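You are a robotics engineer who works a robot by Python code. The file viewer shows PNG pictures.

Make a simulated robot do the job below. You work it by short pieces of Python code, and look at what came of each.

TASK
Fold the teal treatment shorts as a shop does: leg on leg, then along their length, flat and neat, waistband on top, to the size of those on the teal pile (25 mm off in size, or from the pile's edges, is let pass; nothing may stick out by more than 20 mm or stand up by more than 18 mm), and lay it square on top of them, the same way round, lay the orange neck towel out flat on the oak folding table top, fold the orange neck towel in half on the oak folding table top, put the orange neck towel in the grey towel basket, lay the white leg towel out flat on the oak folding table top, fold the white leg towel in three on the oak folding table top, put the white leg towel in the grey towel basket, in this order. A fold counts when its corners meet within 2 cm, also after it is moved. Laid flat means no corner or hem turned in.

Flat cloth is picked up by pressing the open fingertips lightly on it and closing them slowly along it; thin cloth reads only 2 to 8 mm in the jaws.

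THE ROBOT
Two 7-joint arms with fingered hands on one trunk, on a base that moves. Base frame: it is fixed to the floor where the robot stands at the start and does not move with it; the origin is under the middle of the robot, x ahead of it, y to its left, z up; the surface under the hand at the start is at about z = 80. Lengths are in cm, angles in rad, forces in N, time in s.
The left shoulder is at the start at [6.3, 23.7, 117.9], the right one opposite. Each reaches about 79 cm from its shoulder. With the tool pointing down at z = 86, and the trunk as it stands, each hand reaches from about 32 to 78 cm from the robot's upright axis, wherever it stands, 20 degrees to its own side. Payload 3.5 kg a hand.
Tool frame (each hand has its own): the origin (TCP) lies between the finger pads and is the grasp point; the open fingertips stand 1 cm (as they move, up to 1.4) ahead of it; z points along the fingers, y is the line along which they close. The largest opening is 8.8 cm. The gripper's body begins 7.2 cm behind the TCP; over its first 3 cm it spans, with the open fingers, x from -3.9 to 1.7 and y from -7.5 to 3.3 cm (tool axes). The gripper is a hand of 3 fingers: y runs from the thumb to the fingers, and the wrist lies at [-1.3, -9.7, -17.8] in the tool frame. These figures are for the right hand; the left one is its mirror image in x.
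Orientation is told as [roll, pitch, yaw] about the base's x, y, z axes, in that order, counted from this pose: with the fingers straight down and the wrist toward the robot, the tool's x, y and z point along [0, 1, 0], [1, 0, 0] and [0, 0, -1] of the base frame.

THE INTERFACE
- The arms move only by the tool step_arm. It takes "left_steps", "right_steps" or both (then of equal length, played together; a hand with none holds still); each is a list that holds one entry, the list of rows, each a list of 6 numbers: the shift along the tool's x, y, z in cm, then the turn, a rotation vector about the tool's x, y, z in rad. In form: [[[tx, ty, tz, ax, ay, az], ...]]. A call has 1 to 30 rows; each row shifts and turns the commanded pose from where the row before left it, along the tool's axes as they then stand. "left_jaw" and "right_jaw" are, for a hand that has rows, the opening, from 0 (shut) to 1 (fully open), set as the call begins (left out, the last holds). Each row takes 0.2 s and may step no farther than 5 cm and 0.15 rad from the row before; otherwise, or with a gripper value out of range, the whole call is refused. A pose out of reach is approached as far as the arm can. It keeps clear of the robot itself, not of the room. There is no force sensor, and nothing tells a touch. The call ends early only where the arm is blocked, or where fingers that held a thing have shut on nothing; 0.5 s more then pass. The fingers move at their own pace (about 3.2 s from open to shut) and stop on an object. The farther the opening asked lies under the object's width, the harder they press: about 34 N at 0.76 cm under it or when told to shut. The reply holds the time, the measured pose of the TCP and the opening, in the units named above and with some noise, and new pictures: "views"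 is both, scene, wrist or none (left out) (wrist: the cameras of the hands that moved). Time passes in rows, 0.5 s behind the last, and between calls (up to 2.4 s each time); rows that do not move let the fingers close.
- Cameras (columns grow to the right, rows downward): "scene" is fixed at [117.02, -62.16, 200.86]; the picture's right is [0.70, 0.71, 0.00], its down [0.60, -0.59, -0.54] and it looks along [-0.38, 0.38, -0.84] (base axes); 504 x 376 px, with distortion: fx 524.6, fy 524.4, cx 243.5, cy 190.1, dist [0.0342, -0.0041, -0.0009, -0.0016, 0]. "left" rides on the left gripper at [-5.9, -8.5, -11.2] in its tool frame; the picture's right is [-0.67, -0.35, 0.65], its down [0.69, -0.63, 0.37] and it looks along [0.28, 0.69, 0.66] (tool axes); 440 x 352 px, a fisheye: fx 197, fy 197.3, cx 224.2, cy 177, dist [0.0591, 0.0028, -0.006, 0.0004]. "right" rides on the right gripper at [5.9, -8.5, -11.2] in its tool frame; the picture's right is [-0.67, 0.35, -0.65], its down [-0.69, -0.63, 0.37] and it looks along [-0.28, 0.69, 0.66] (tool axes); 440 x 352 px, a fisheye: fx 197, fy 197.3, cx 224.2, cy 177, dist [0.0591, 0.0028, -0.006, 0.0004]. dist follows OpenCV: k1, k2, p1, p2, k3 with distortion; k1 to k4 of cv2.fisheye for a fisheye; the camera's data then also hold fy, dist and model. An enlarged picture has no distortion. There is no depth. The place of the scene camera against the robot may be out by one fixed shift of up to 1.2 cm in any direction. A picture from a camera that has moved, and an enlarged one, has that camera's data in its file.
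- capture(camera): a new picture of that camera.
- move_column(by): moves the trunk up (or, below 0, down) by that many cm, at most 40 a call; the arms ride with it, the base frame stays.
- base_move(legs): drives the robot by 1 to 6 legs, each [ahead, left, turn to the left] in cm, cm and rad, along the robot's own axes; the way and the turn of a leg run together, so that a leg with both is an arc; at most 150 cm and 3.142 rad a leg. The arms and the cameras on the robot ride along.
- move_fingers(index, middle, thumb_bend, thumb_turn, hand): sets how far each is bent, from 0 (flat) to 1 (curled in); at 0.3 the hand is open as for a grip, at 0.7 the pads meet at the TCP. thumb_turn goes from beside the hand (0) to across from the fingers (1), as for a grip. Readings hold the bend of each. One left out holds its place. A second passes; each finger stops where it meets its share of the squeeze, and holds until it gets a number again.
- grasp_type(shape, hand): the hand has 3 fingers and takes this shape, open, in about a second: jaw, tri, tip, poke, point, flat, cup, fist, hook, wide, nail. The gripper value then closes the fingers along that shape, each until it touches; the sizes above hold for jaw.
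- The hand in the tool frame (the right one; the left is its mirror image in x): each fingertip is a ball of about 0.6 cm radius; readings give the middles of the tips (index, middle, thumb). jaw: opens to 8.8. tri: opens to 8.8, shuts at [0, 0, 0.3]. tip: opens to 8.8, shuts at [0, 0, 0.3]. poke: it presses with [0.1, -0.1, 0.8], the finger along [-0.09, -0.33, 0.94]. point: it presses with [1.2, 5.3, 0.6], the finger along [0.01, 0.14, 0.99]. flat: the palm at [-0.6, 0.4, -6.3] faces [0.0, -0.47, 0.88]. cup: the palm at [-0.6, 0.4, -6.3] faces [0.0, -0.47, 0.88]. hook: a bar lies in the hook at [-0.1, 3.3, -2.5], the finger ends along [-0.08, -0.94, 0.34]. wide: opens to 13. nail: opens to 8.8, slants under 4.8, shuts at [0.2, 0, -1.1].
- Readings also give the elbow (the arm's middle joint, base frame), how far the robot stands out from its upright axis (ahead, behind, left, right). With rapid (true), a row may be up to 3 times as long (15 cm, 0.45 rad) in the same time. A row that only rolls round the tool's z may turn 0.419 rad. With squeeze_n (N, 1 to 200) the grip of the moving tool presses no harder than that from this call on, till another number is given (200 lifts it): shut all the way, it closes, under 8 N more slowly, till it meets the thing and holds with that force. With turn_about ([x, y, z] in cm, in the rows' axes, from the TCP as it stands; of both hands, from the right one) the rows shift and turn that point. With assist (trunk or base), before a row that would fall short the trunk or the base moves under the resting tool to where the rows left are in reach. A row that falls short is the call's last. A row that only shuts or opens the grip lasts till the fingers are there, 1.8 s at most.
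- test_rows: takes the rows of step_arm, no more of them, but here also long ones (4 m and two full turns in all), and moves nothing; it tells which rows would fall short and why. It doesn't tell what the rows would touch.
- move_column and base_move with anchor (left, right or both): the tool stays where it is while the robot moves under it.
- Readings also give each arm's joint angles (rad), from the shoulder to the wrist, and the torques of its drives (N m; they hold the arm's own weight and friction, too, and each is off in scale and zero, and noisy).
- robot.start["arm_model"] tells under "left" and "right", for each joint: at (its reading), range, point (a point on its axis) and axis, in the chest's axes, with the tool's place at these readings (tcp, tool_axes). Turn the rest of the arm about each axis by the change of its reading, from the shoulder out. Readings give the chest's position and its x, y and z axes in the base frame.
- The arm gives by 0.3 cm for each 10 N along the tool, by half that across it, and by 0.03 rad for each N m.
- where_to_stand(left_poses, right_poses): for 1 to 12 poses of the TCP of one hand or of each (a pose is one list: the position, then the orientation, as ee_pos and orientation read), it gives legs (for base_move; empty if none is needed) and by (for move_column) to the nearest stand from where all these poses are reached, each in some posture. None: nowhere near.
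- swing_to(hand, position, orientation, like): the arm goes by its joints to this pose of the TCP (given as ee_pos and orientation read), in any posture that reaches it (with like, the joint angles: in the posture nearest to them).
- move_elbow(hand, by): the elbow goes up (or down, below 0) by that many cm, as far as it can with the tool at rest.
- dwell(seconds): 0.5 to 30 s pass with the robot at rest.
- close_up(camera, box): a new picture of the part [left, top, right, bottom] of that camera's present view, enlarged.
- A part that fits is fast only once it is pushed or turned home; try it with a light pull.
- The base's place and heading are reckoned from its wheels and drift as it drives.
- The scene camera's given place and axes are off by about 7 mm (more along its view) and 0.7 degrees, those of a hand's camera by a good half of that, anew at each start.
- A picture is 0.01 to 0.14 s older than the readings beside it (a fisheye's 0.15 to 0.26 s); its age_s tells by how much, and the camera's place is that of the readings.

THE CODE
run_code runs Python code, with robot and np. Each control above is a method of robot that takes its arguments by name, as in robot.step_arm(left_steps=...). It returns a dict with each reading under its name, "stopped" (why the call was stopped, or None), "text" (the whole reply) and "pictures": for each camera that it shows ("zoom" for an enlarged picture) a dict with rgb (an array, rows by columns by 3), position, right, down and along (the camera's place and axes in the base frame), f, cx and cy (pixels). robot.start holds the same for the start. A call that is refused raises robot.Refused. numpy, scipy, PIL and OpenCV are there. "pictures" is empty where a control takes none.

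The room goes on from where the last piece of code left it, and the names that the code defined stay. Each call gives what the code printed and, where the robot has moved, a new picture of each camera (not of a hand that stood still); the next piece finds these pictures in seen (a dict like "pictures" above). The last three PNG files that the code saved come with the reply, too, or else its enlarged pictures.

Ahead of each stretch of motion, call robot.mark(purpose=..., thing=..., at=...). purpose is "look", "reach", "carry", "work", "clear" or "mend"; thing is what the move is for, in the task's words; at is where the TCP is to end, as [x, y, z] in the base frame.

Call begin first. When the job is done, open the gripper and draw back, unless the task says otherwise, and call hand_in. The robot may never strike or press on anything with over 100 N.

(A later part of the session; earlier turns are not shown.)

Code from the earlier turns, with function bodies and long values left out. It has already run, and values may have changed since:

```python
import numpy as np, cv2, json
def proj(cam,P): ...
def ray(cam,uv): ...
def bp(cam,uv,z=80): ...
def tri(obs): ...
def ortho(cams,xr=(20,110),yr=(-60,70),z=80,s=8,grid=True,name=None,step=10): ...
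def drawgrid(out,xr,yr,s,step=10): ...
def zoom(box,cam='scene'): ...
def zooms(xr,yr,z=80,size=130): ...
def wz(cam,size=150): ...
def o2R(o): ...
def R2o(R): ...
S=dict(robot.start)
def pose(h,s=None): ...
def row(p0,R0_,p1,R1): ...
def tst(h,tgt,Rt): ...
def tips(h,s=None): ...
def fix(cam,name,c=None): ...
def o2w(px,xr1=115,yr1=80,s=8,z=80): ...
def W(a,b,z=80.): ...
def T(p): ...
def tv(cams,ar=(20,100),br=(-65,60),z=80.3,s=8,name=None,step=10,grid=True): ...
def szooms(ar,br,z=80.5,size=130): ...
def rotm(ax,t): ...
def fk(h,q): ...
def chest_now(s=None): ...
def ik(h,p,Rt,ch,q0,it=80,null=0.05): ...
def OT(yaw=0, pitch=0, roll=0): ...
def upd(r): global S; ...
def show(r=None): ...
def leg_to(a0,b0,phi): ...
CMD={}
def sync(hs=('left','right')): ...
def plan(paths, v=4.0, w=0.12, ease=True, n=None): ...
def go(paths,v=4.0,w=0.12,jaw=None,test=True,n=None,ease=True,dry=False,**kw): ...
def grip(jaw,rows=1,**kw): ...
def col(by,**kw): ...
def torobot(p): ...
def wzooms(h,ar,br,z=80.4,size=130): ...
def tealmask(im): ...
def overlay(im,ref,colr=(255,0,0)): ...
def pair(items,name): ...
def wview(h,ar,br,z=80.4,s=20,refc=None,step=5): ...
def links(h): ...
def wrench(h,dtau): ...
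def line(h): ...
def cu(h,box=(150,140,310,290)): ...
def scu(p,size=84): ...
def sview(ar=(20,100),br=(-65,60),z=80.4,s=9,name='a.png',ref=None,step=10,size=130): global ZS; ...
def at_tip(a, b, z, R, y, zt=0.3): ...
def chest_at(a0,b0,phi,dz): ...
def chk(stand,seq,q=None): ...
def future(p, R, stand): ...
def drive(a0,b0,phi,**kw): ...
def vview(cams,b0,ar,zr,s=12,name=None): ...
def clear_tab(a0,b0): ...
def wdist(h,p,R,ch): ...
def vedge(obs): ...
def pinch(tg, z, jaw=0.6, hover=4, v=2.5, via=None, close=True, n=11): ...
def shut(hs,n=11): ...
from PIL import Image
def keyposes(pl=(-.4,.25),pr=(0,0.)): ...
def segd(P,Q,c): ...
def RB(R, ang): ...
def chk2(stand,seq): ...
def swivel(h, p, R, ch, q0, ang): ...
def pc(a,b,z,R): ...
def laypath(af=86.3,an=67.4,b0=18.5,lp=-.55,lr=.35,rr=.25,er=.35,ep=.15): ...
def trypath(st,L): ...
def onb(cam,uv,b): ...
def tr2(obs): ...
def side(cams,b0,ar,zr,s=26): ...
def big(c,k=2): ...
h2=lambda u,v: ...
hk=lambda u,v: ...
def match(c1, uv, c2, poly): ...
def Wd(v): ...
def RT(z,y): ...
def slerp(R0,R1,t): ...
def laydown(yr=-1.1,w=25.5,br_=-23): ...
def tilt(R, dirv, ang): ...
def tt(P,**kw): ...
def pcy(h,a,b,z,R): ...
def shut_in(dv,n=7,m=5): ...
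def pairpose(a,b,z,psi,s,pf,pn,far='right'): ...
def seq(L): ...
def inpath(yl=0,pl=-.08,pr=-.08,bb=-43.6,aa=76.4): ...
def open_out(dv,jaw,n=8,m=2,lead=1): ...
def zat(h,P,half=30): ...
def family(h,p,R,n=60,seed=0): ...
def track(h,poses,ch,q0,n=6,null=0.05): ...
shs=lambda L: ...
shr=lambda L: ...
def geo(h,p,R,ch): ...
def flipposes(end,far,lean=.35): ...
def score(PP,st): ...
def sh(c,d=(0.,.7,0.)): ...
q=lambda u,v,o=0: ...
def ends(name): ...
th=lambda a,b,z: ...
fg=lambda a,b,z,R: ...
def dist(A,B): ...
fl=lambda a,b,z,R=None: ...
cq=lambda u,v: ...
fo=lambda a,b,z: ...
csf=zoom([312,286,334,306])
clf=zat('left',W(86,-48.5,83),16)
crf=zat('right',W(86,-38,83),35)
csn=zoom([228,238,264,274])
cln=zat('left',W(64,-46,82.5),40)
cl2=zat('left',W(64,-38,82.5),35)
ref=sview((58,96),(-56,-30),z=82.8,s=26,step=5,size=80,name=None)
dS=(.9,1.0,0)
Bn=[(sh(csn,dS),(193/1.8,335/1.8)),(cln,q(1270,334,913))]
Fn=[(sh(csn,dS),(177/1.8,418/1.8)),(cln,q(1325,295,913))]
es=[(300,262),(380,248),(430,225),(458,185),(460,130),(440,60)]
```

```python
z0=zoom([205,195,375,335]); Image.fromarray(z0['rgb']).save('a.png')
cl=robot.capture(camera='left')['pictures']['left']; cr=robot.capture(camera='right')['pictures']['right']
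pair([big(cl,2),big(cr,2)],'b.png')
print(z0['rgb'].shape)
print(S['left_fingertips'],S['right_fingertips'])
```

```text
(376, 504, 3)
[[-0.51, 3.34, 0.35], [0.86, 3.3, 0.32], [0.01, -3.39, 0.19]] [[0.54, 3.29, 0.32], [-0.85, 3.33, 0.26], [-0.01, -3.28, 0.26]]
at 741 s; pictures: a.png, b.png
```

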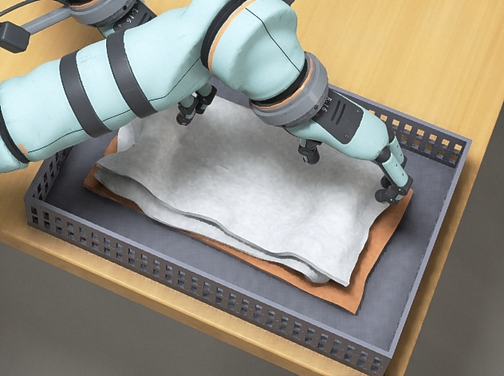

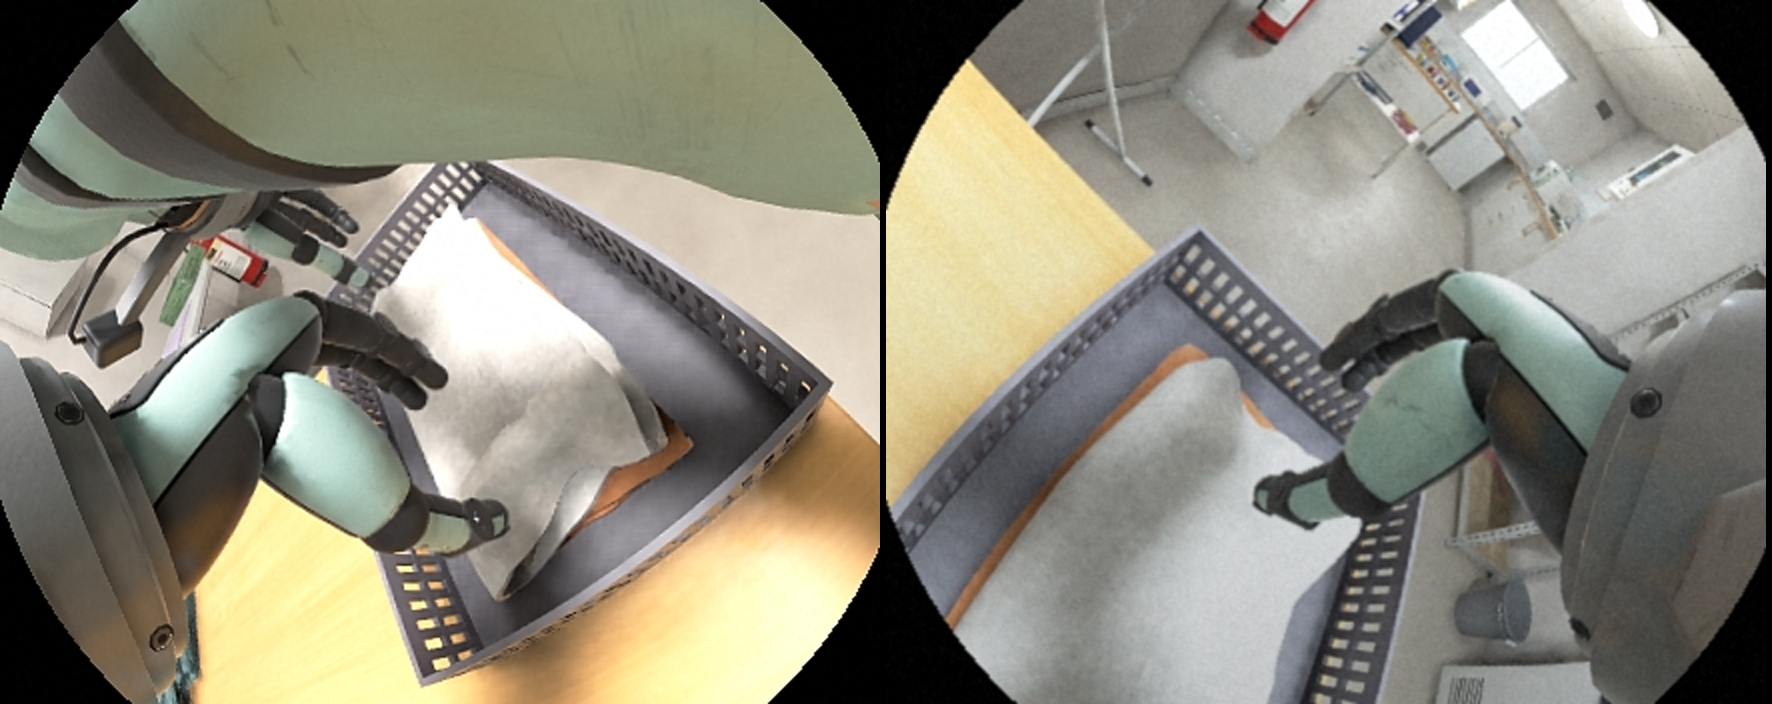

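```python
zl=zoom([215,190,355,310],'left'); zr=zoom([110,160,250,300],'right'); zs=zoom([290,255,345,310])
pair([big(zl,1.6),big(zr,1.6)],'a.png'); Image.fromarray(big(zs,2)).save('b.png')
print(zl['rgb'].shape,zr['rgb'].shape,zs['rgb'].shape)
```

```text
(440, 440, 3) (440, 440, 3) (376, 504, 3)
at 741 s; pictures: a.png, b.png
```

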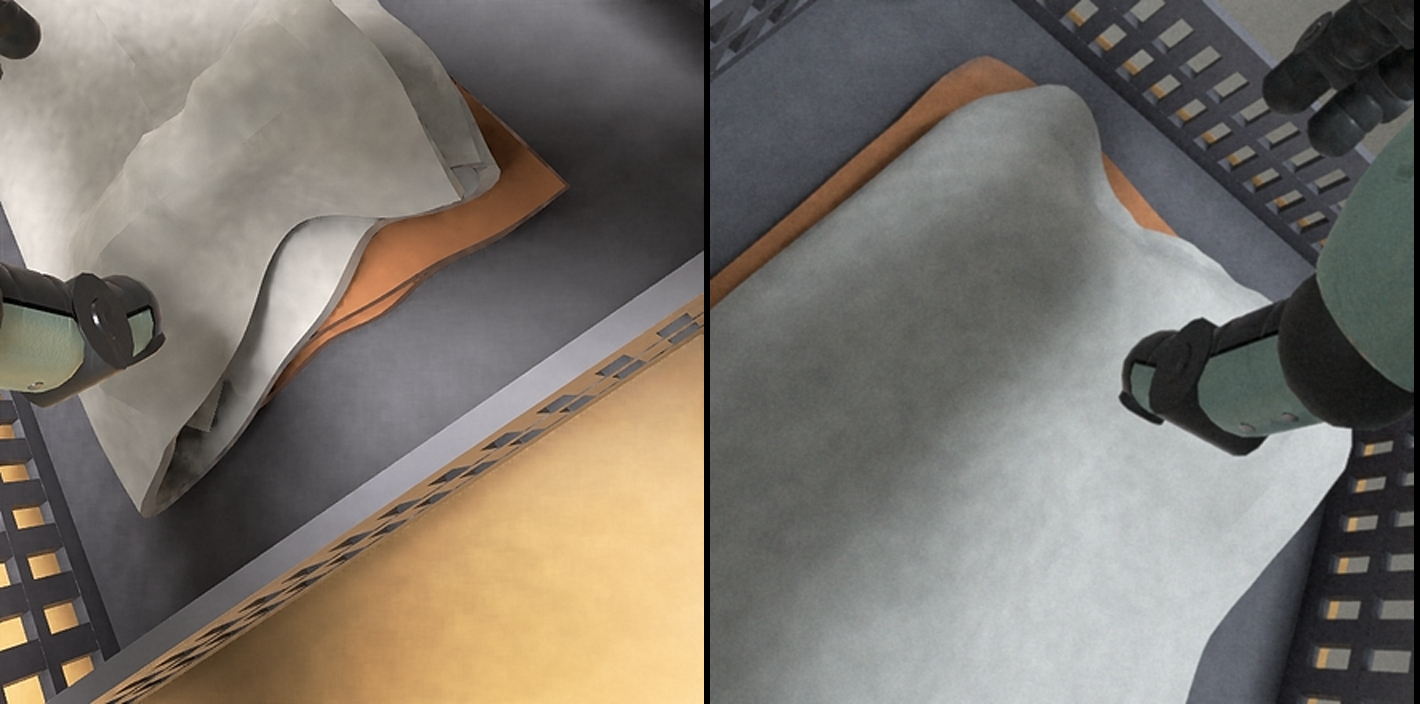

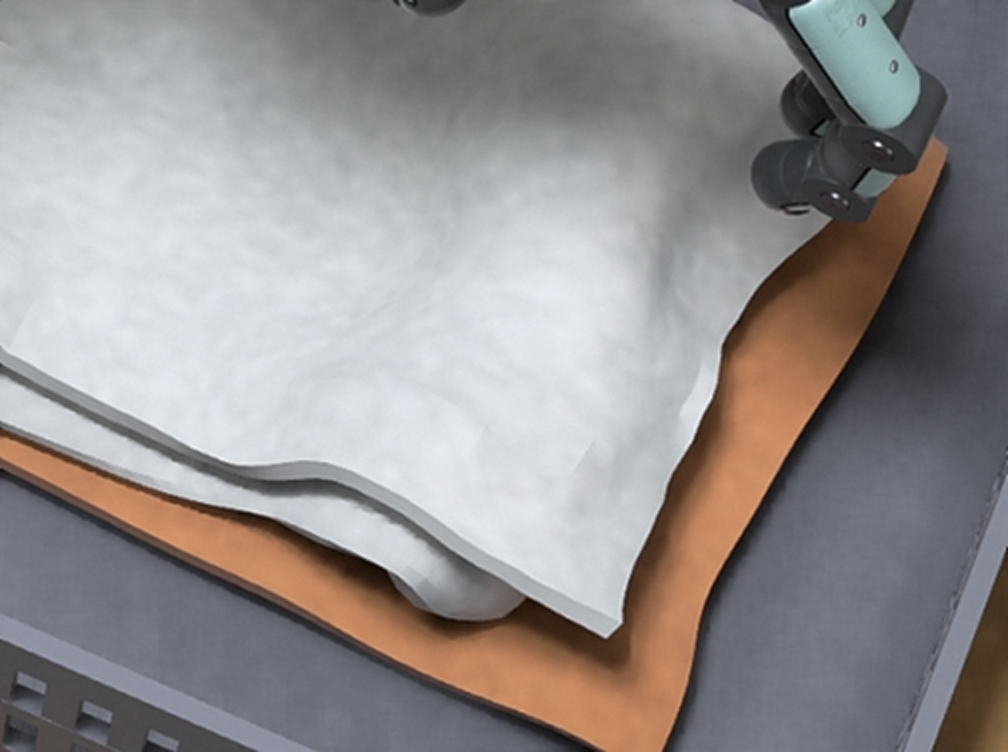

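```python
robot.mark(purpose='mend',thing='white leg towel',at=W(67.0,-41.3,82.9).tolist())
R0=OT(0,0,0)
go({'left':[(W(68.0,-41.6,86.6),R0)]},v=0.7,jaw={'left':0.15},n=8)
go({'left':[(W(67.6,-41.5,84.6),R0),(W(67.0,-41.3,82.9),R0)]},v=0.6)
show(); print([T(p).round(1) for p in tips('left')])
zl=zat('left',W(65,-41,82.5),85); zs=zoom([215,215,285,290])
pair([big(zl,1.6),big(zs,1.6)],'a.png')
```

```text
left T [ 66.92 -41.27  83.19] rpy [ 0.002 -0.002 -0.004] w 1.33 q [2.16, 0.39, -1.18, 1.18, 1.59, -1.61, 1.44] elb [ 38. -19.  96.]
right T [ 84.7  -40.91  90.37] rpy [ 0.    -0.073  0.001] w 5.4 q [2.14, 0.54, -0.74, 0.51, 1.16, -1.66, 1.15] elb [ 51. -58.  98.]
t 745.9 base [ -0.8 -50.7] 18.1 chest [25.13, -41.25, 92.22] pitch 0.476 travel [-3.1, 42.4] stopped None
[array([ 68.3, -41.3,  82.8]), array([ 67.8, -40. ,  83. ]), array([ 65.7, -41.7,  82.9])]
at 746 s; pictures: scene, left, a.png
```

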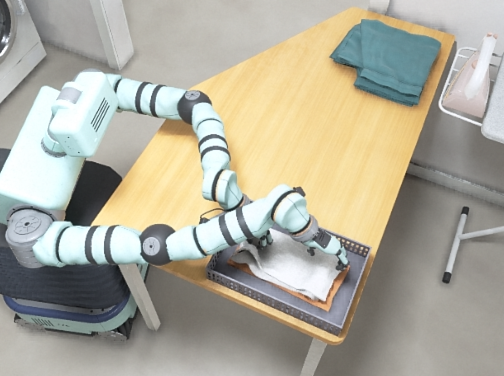

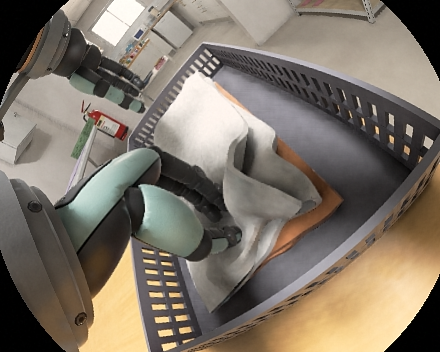

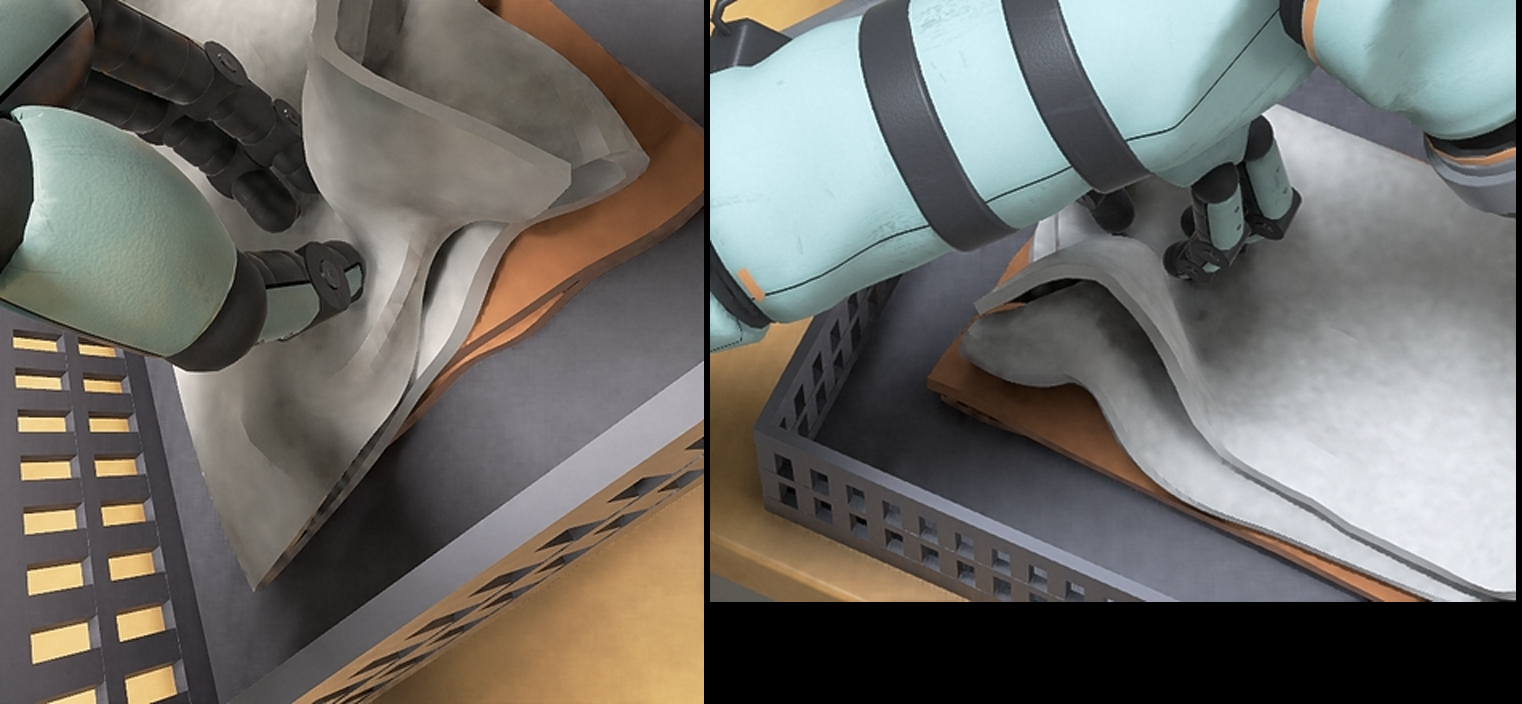

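```python
robot.mark(purpose='mend',thing='white leg towel',at=W(66.8,-42.5,88.5).tolist())
go({'left':[(W(66.7,-41.3,85.0),R0),(W(66.8,-42.5,88.5),R0)]},v=0.9)
show()
zl=zat('left',W(65,-41,82.5),75); zs=zoom([215,215,285,290])
pair([big(zl,1.6),big(zs,1.6)],'a.png')
```

```text
left T [ 66.73 -42.42  88.65] rpy [ 0.002  0.    -0.002] w 1.25 q [2.26, 0.36, -1.14, 1.08, 1.68, -1.7, 1.42] elb [ 37. -21. 100.]
right T [ 84.72 -40.9   90.39] rpy [ 0.    -0.073  0.001] w 5.4 q [2.14, 0.54, -0.74, 0.51, 1.16, -1.67, 1.15] elb [ 51. -58.  98.]
t 747.9 base [ -0.8 -50.7] 18.1 chest [25.17, -41.23, 92.2] pitch 0.476 travel [-3.1, 42.4] stopped None
at 748 s; pictures: scene, left, a.png
```

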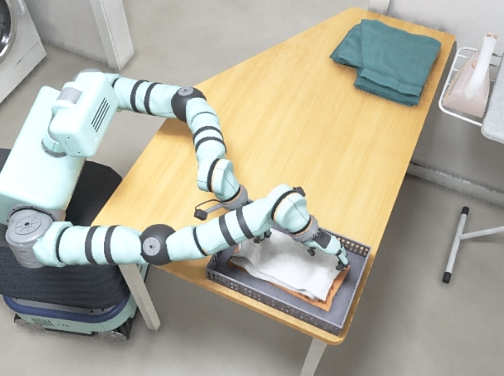

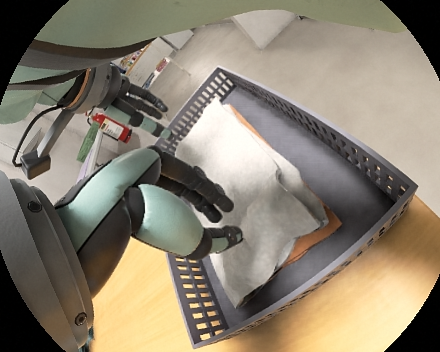

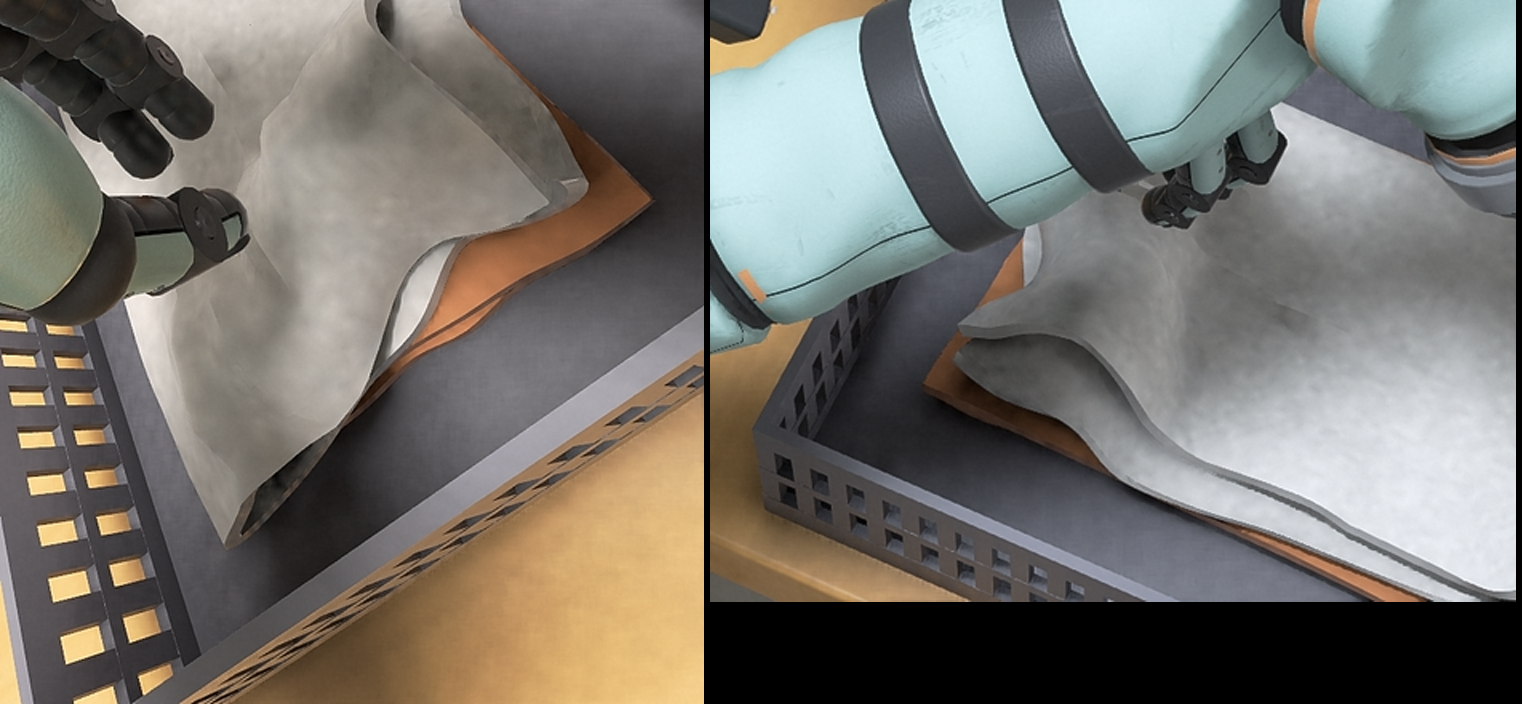

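```python
dS=(0.9,1.0,0)
zs_=sh(zs,dS)
print('top corner',tr2([(zl,q(548,205)),(zs_,q(960,326,710))]))
print('fold corner',tr2([(zl,q(588,185)),(zs_,q(956,360,710))]))
print('orange',tr2([(zl,q(654,198)),(zs_,q(924,385,710))]))
zl2=zat('left',W(68,-45,83.5),50); 
Image.fromarray(big(zl2,2)).save('a.png')
for z in (83.5,84,84.5,85,85.5): print(z,T(bp(zs_,q(1075,335,710),z)).round(1),T(bp(zl,q(385,15),z)).round(1))
print([T(p).round(1) for p in tips('left')])
```

```text
top corner (array([ 63.3, -46.6,  82.9]), (array([0.32, 0.32]),))
fold corner (array([ 63.4, -47.4,  81.9]), (array([0.24, 0.24]),))
orange (array([ 62.7, -48.2,  80.9]), (array([0.24, 0.24]),))
83.5 [ 66.6 -45.9  83.5] [ 69.6 -46.4  83.5]
84 [ 66.7 -46.1  84. ] [ 69.2 -46.5  84. ]
84.5 [ 66.8 -46.3  84.5] [ 68.9 -46.6  84.5]
85 [ 66.9 -46.5  85. ] [ 68.5 -46.6  85. ]
85.5 [ 67.  -46.8  85.5] [ 68.2 -46.7  85.5]
[array([ 68.1, -42.4,  88.3]), array([ 67.6, -41.2,  88.4]), array([ 65.5, -42.9,  88.4])]
at 748 s; pictures: a.png
```

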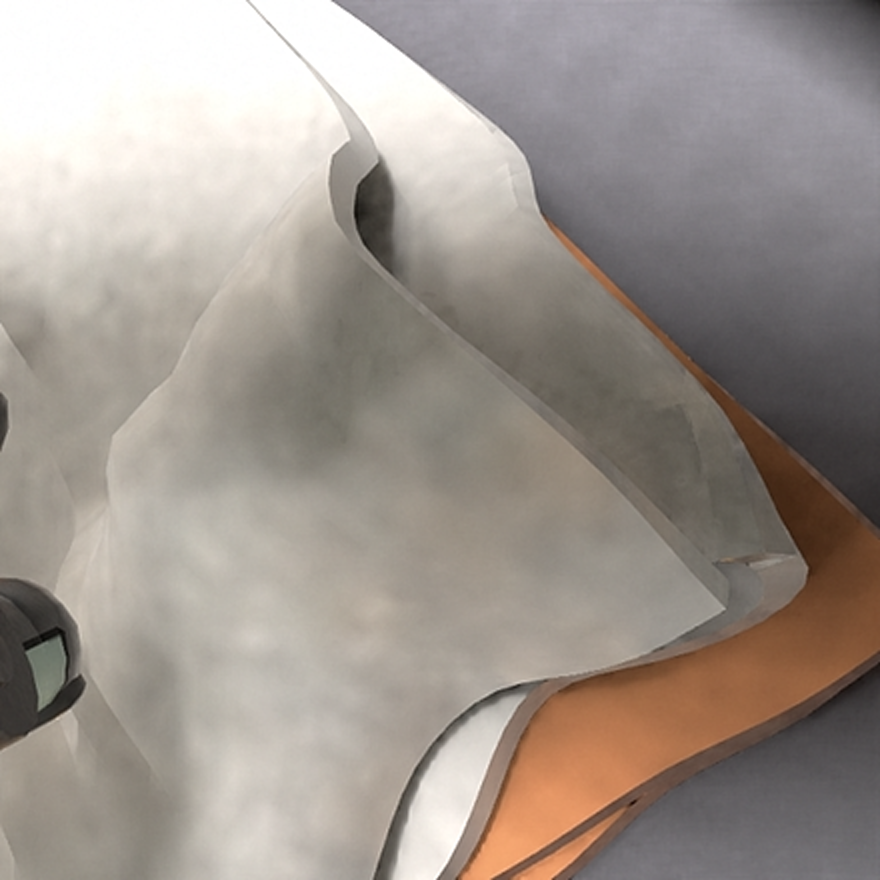

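```python
robot.mark(purpose='mend',thing='white leg towel',at=W(66.2,-45.2,83.0).tolist())
go({'left':[(W(68.0,-45.0,86.6),R0),(W(67.3,-45.1,84.8),R0),(W(66.2,-45.2,83.05),R0)]},v=0.7)
show(); print([T(p).round(1) for p in tips('left')])
zl=zat('left',W(65,-42,82.5),100); zs=zoom([215,215,285,290])
pair([big(zl,1.6),big(zs,1.6)],'a.png')
```

```text
TEST 13 left hand would fall short: row 2, 3, 4, 5, 6, 7 (row 2: the arm would meet the other arm; short by 0.4 cm and 0.0 rad; the last pose is in reach with the trunk moved by 5.0 cm; with assist the robot looks for a place from which the rows are in reach)
left fingertips at the last pose, as now bent (base frame): [[78.7, -20.7, 82.8], [78.2, -19.4, 82.9], [76.2, -21.1, 82.9]]
Traceback (most recent call last):
  File "code274", line 2, in <module>
    go({'left':[(W(68.0,-45.0,86.6),R0),(W(67.3,-45.1,84.8),R0),(W(66.2,-45.2,83.05),R0)]},v=0.7)
    ~~^^^^^^^^^^^^^^^^^^^^^^^^^^^^^^^^^^^^^^^^^^^^^^^^^^^^^^^^^^^^^^^^^^^^^^^^^^^^^^^^^^^^^^^^^^^
  File "code13", line 29, in go
    if 'fall short' in t: raise Exception('short')
                          ^^^^^^^^^^^^^^^^^^^^^^^^
Exception: short
at 748 s; pictures: scene
```

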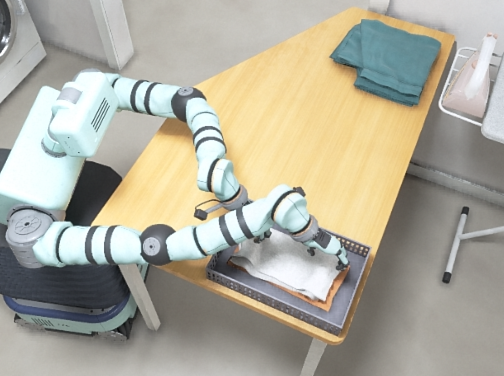

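```python
Rr=CMD['right'][1]
P={'left':[(W(68.0,-44.8,86.6),R0),(W(67.3,-45.0,84.8),R0),(W(66.2,-45.1,83.05),R0)],
   'right':[(W(84.6,-44.5,90.4),Rr),(W(84.6,-44.6,90.2),Rr),(W(84.6,-44.6,90.0),Rr)]}
go(P,v=0.7,dry=True)
```

```text
TEST 14 every row is in reach
left fingertips at the last pose, as now bent (base frame): [[78.7, -20.6, 82.7], [78.2, -19.3, 82.8], [76.1, -21.0, 82.8]]
right fingertips at the last pose, as now bent (base frame): [[97.3, -12.5, 90.0], [97.8, -13.8, 90.0], [91.3, -15.1, 89.5]]
at 748 s; pictures: scene
```

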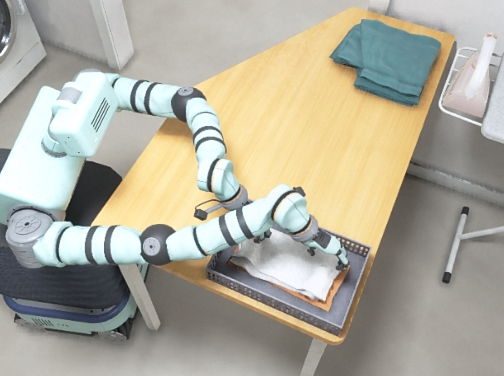

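```python
go(P,v=0.7,test=False)
show(); print([T(p).round(1) for p in tips('left')])
zl=zat('left',W(65,-42,82.5),100); zs=zoom([215,215,285,290])
pair([big(zl,1.6),big(zs,1.6)],'a.png')
```

```text
left T [ 66.17 -45.06  83.31] rpy [ 0.002  0.    -0.002] w 1.37 q [2.19, 0.3, -1.18, 1.13, 1.58, -1.64, 1.5] elb [ 38. -22.  97.]
right T [ 84.34 -44.58  89.95] rpy [ 0.    -0.073  0.001] w 5.4 q [2.03, 0.69, -0.74, 0.79, 1.26, -1.78, 1.25] elb [ 52. -63.  96.]
t 751.8 base [ -0.8 -50.7] 18.1 chest [25.12, -41.29, 92.29] pitch 0.475 travel [-3.1, 42.4] stopped None
[array([ 67.6, -45.1,  83. ]), array([ 67. , -43.7,  82.9]), array([ 64.9, -45.5,  83. ])]
at 752 s; pictures: scene, right, left, a.png
```

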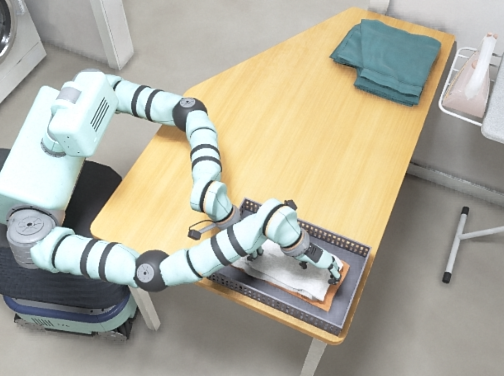

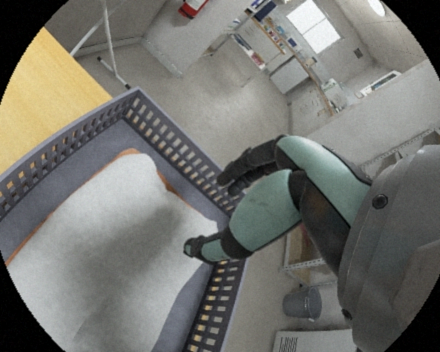

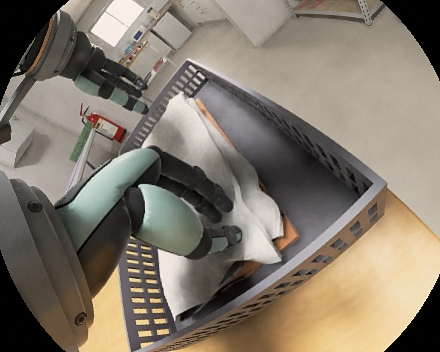

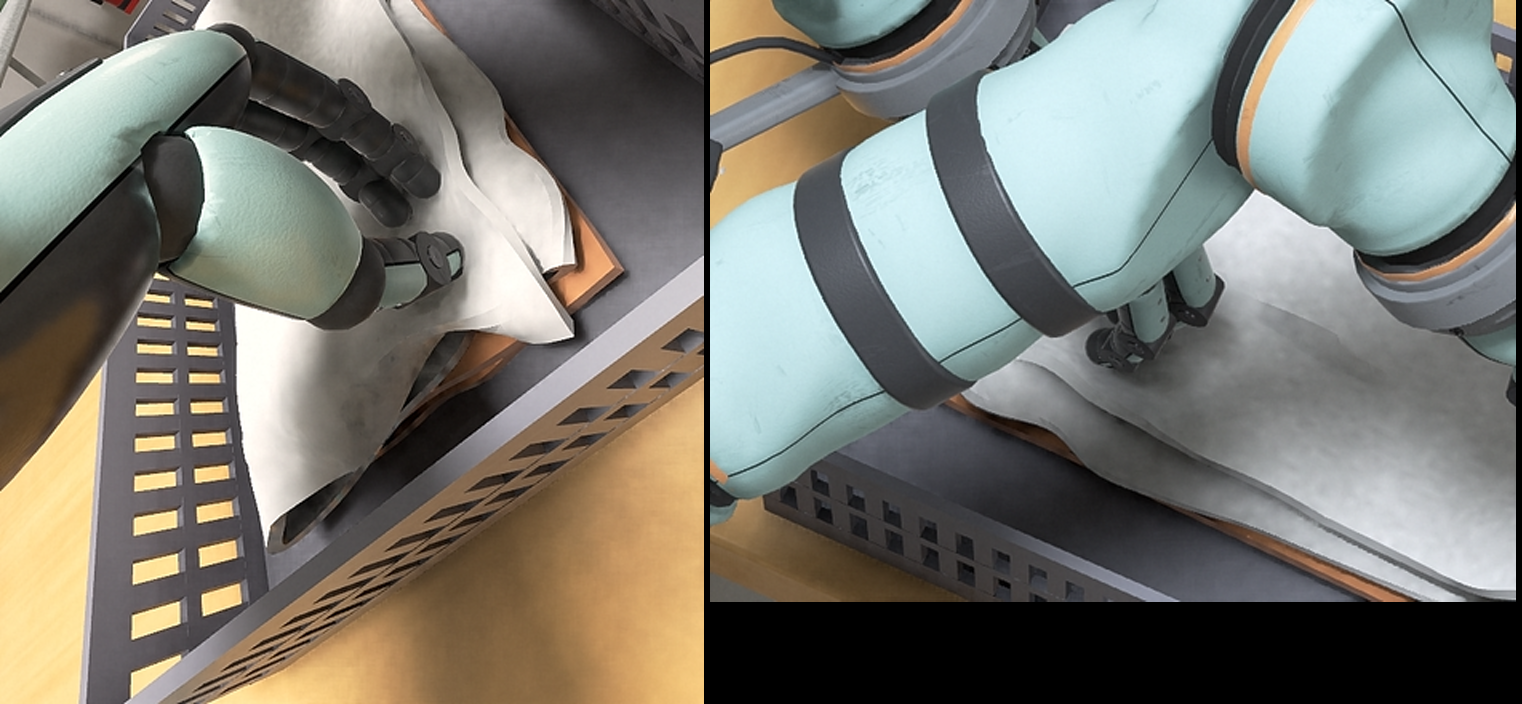

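```python
robot.mark(purpose='mend',thing='white leg towel',at=W(66.5,-41.0,88.0).tolist())
go({'left':[(W(66.4,-45.0,85.0),R0),(W(66.5,-41.0,88.0),R0)]},v=0.9)
show()
zl=zat('left',W(65,-41,82.5),80); zs=zoom([215,215,285,290])
pair([big(zl,1.6),big(zs,1.6)],'a.png')
```

```text
left T [ 66.45 -40.96  88.1 ] rpy [ 0.002  0.    -0.002] w 1.37 q [2.23, 0.4, -1.12, 1.15, 1.67, -1.71, 1.43] elb [ 37. -19.  99.]
right T [ 84.35 -44.55  89.97] rpy [ 0.    -0.073  0.001] w 5.4 q [2.03, 0.7, -0.74, 0.79, 1.26, -1.78, 1.26] elb [ 52. -63.  96.]
t 754.2 base [ -0.8 -50.7] 18.1 chest [25.14, -41.25, 92.29] pitch 0.475 travel [-3.1, 42.4] stopped None
at 754 s; pictures: scene, left, a.png
```

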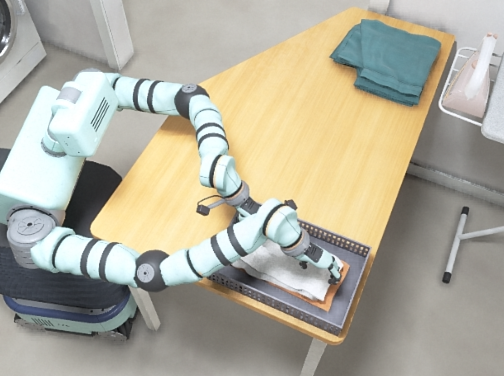

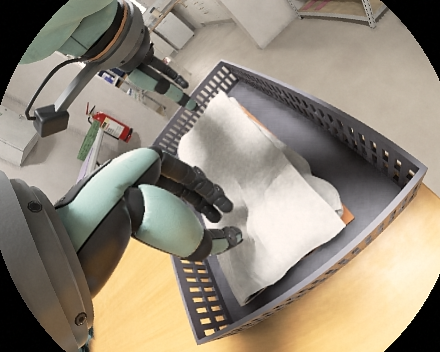

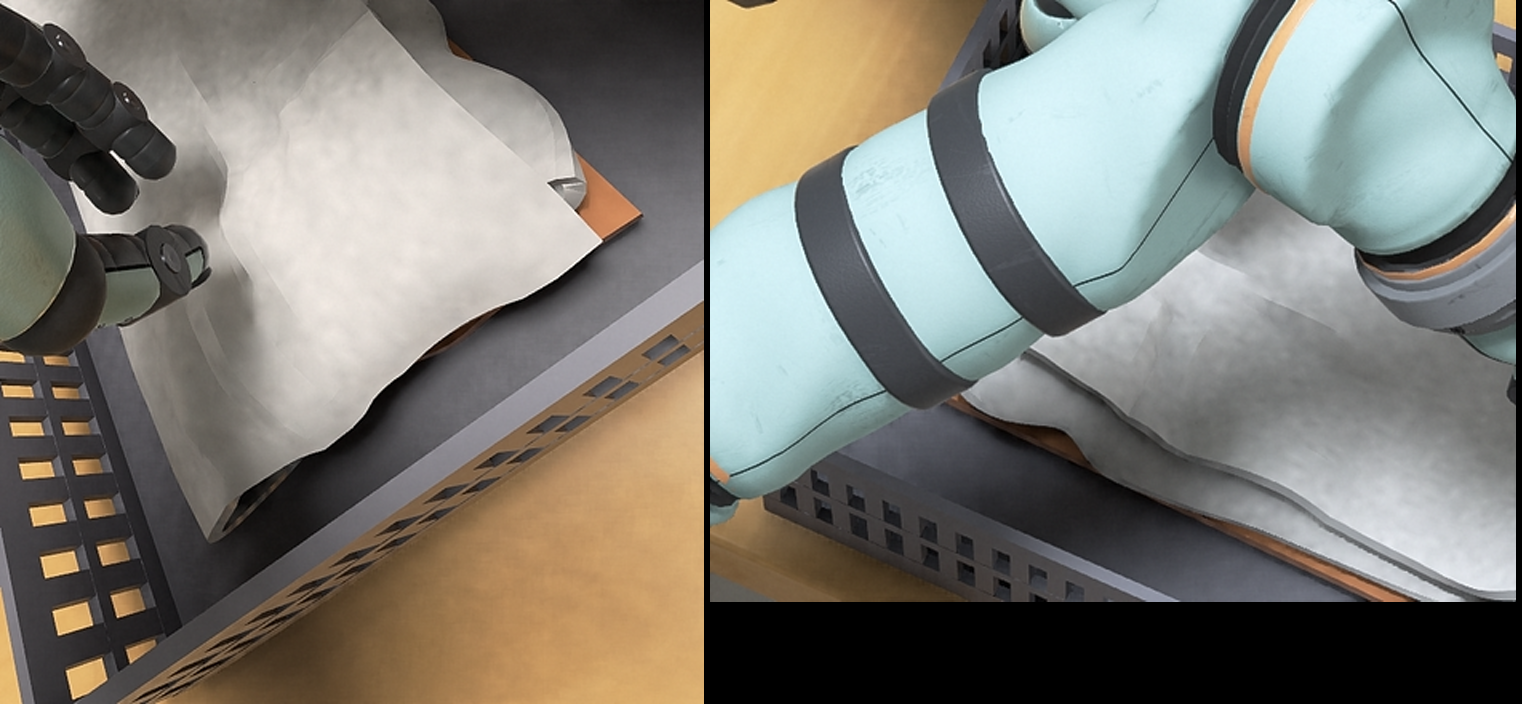

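```python
zl2=zat('left',W(65,-47,82.5),42); zs2=zoom([238,250,268,275])
pair([big(zl2,1.6),big(zs2,1.6)],'a.png')
for z in (82,82.5,83): print(z,'top',T(bp(zl,q(601,242),z)).round(1),'fold',T(bp(zl,q(584,198),z)).round(1))
print('orange',T(bp(zl,q(642,215),81.0)).round(1))
```

```text
82 top [ 61.9 -46.6  82. ] fold [ 62.8 -47.   82. ]
82.5 top [ 61.8 -46.6  82.5] fold [ 62.6 -47.   82.5]
83 top [ 61.6 -46.6  83. ] fold [ 62.5 -47.   83. ]
orange [ 62.1 -47.7  81. ]
at 754 s; pictures: a.png
```

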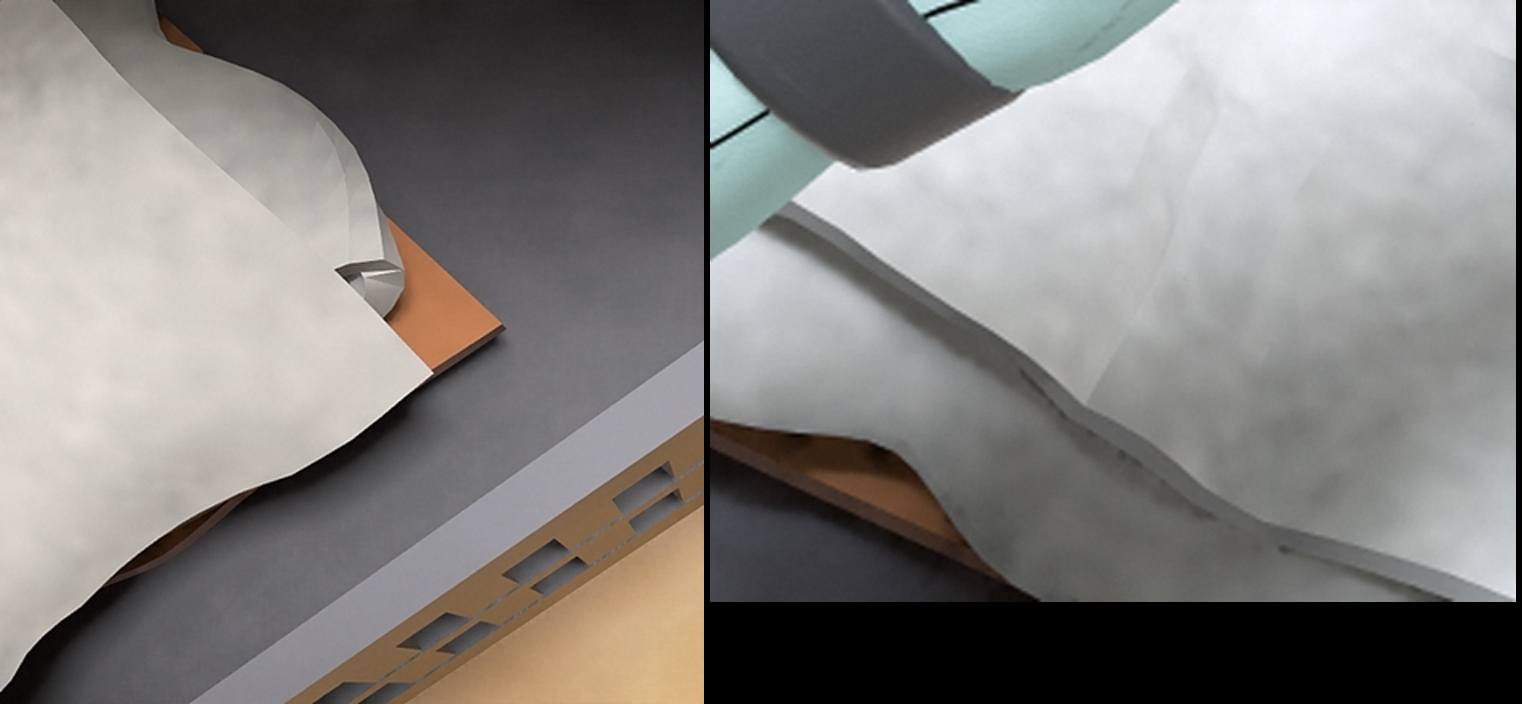

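```python
zl3=zat('left',W(62.5,-37.2,82.2),30)
im=big(zl3,2).astype(float); im=255*(im/255)**0.6
Image.fromarray(im.astype('uint8')).save('a.png')
for z in (81.5,82,82.5): print(z,'apex',T(bp(zl,q(213,542),z)).round(1))
```

```text
81.5 apex [ 61.4 -33.7  81.5]
82 apex [ 61.3 -34.1  82. ]
82.5 apex [ 61.2 -34.5  82.5]
at 754 s; pictures: a.png
```

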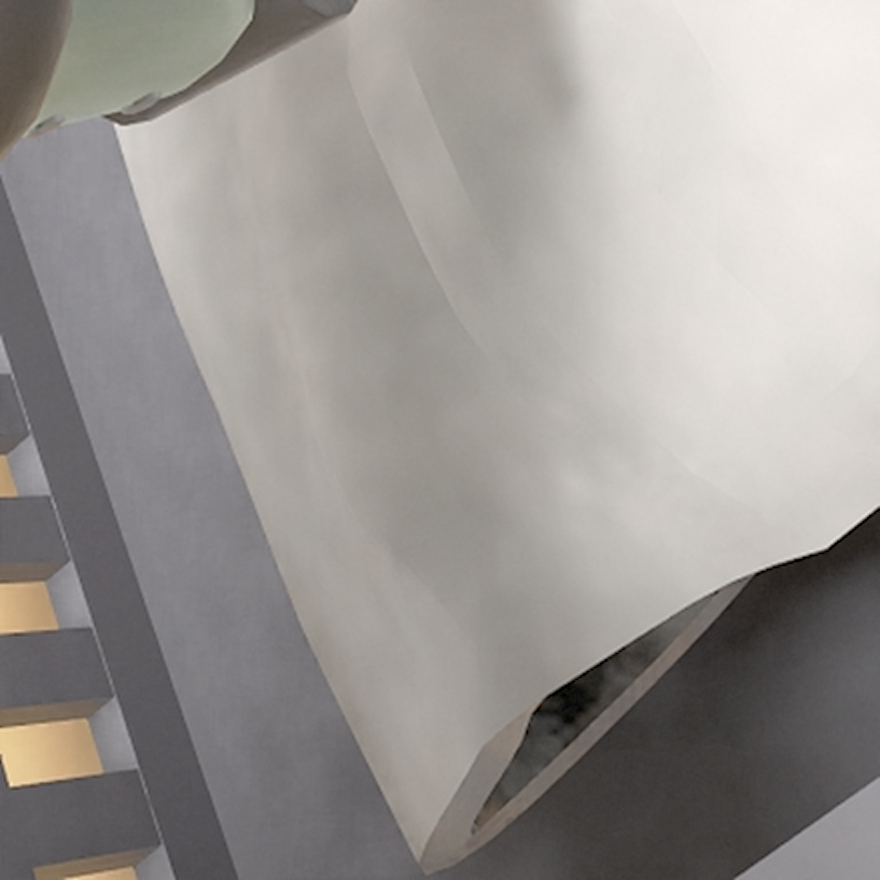

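```python
zs=zoom([296,250,356,310]); zr=zat('right',W(86,-39,83),55); zl=zat('left',W(86,-43,83),35)
pair([big(zs,1.6),big(zr,1.6)],'a.png'); Image.fromarray(big(zl,1.6)).save('b.png')
```

```text
at 754 s; pictures: a.png, b.png
```

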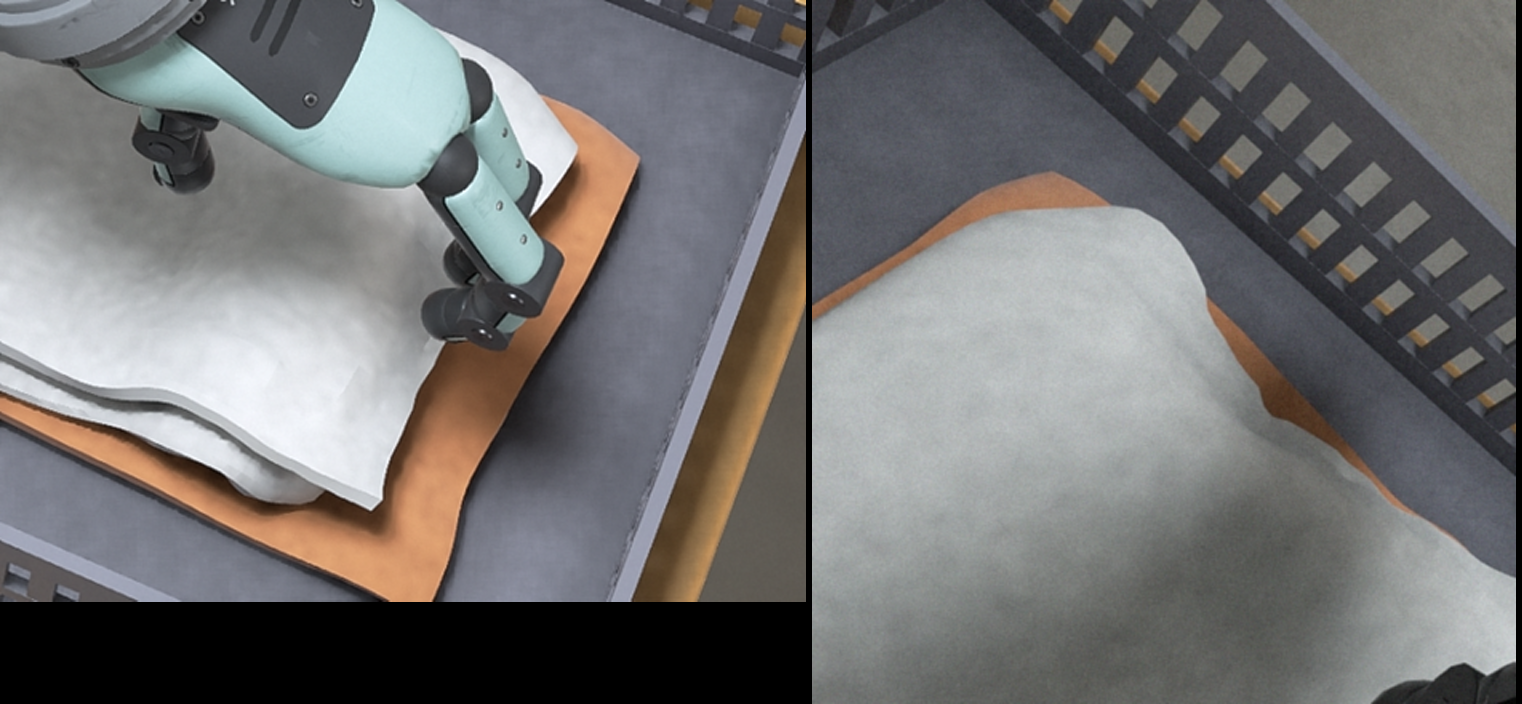

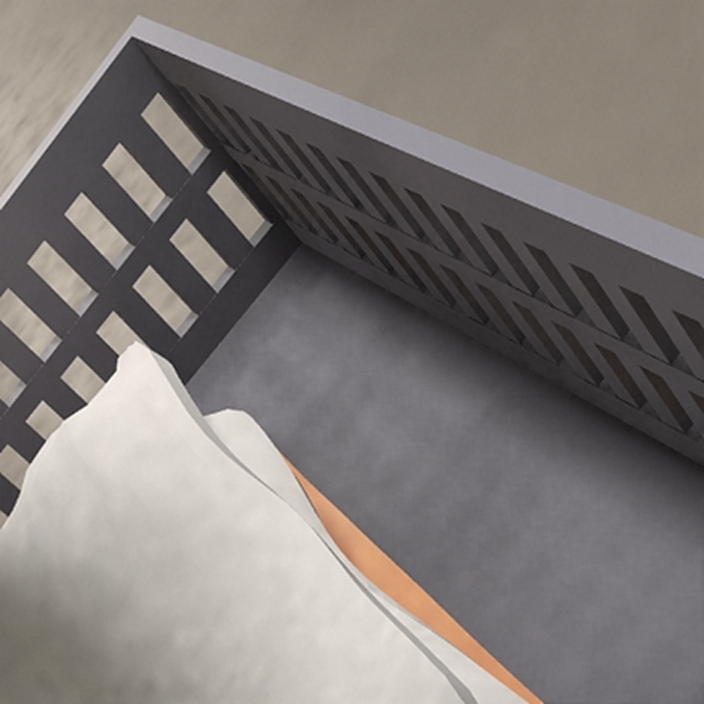

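```python
robot.mark(purpose='mend',thing='white leg towel',at=W(86.2,-45.6,85.0).tolist())
R1=OT(0,-0.12,0)
P={'left':[(W(65.0,-37.0,92.0),R0),(W(62.0,-30.0,96.0),R0),(W(61.8,-29.6,96.2),R0)],
   'right':[(W(85.4,-45.2,89.0),R1),(W(86.2,-45.6,87.0),R1),(W(86.2,-45.6,85.9),R1)]}
go(P,v=1.2,jaw={'right':0.05})
show(); print([T(p).round(1) for p in tips('right')])
zs=zoom([290,258,345,310]); zr=zat('right',W(86,-44,83.5),55); zl=zat('left',W(62.5,-38,82.5),30)
pair([big(zs,1.6),big(zr,1.6)],'a.png')
im=big(zl,1.6).astype(float); Image.fromarray((255*(im/255)**0.6).astype('uint8')).save('b.png')
```

```text
left T [ 61.74 -29.51  96.27] rpy [ 0.002  0.    -0.002] w 1.37 q [2.26, 0.76, -1.03, 1.4, 1.92, -1.88, 1.41] elb [ 33. -10. 102.]
right T [ 85.95 -45.55  85.89] rpy [-0.042 -0.117  0.335] w 0.46 q [1.88, 0.77, -0.68, 0.88, 1.27, -1.52, 0.82] elb [ 53. -66.  93.]
t 757.8 base [ -0.8 -50.7] 18.1 chest [25.13, -41.23, 92.28] pitch 0.475 travel [-3.1, 42.4] stopped None
[array([ 86.3, -44.7,  85.5]), array([ 87.2, -45.9,  85.7]), array([ 85.3, -46.1,  85.6])]
at 758 s; pictures: scene, right, left, a.png, b.png
```

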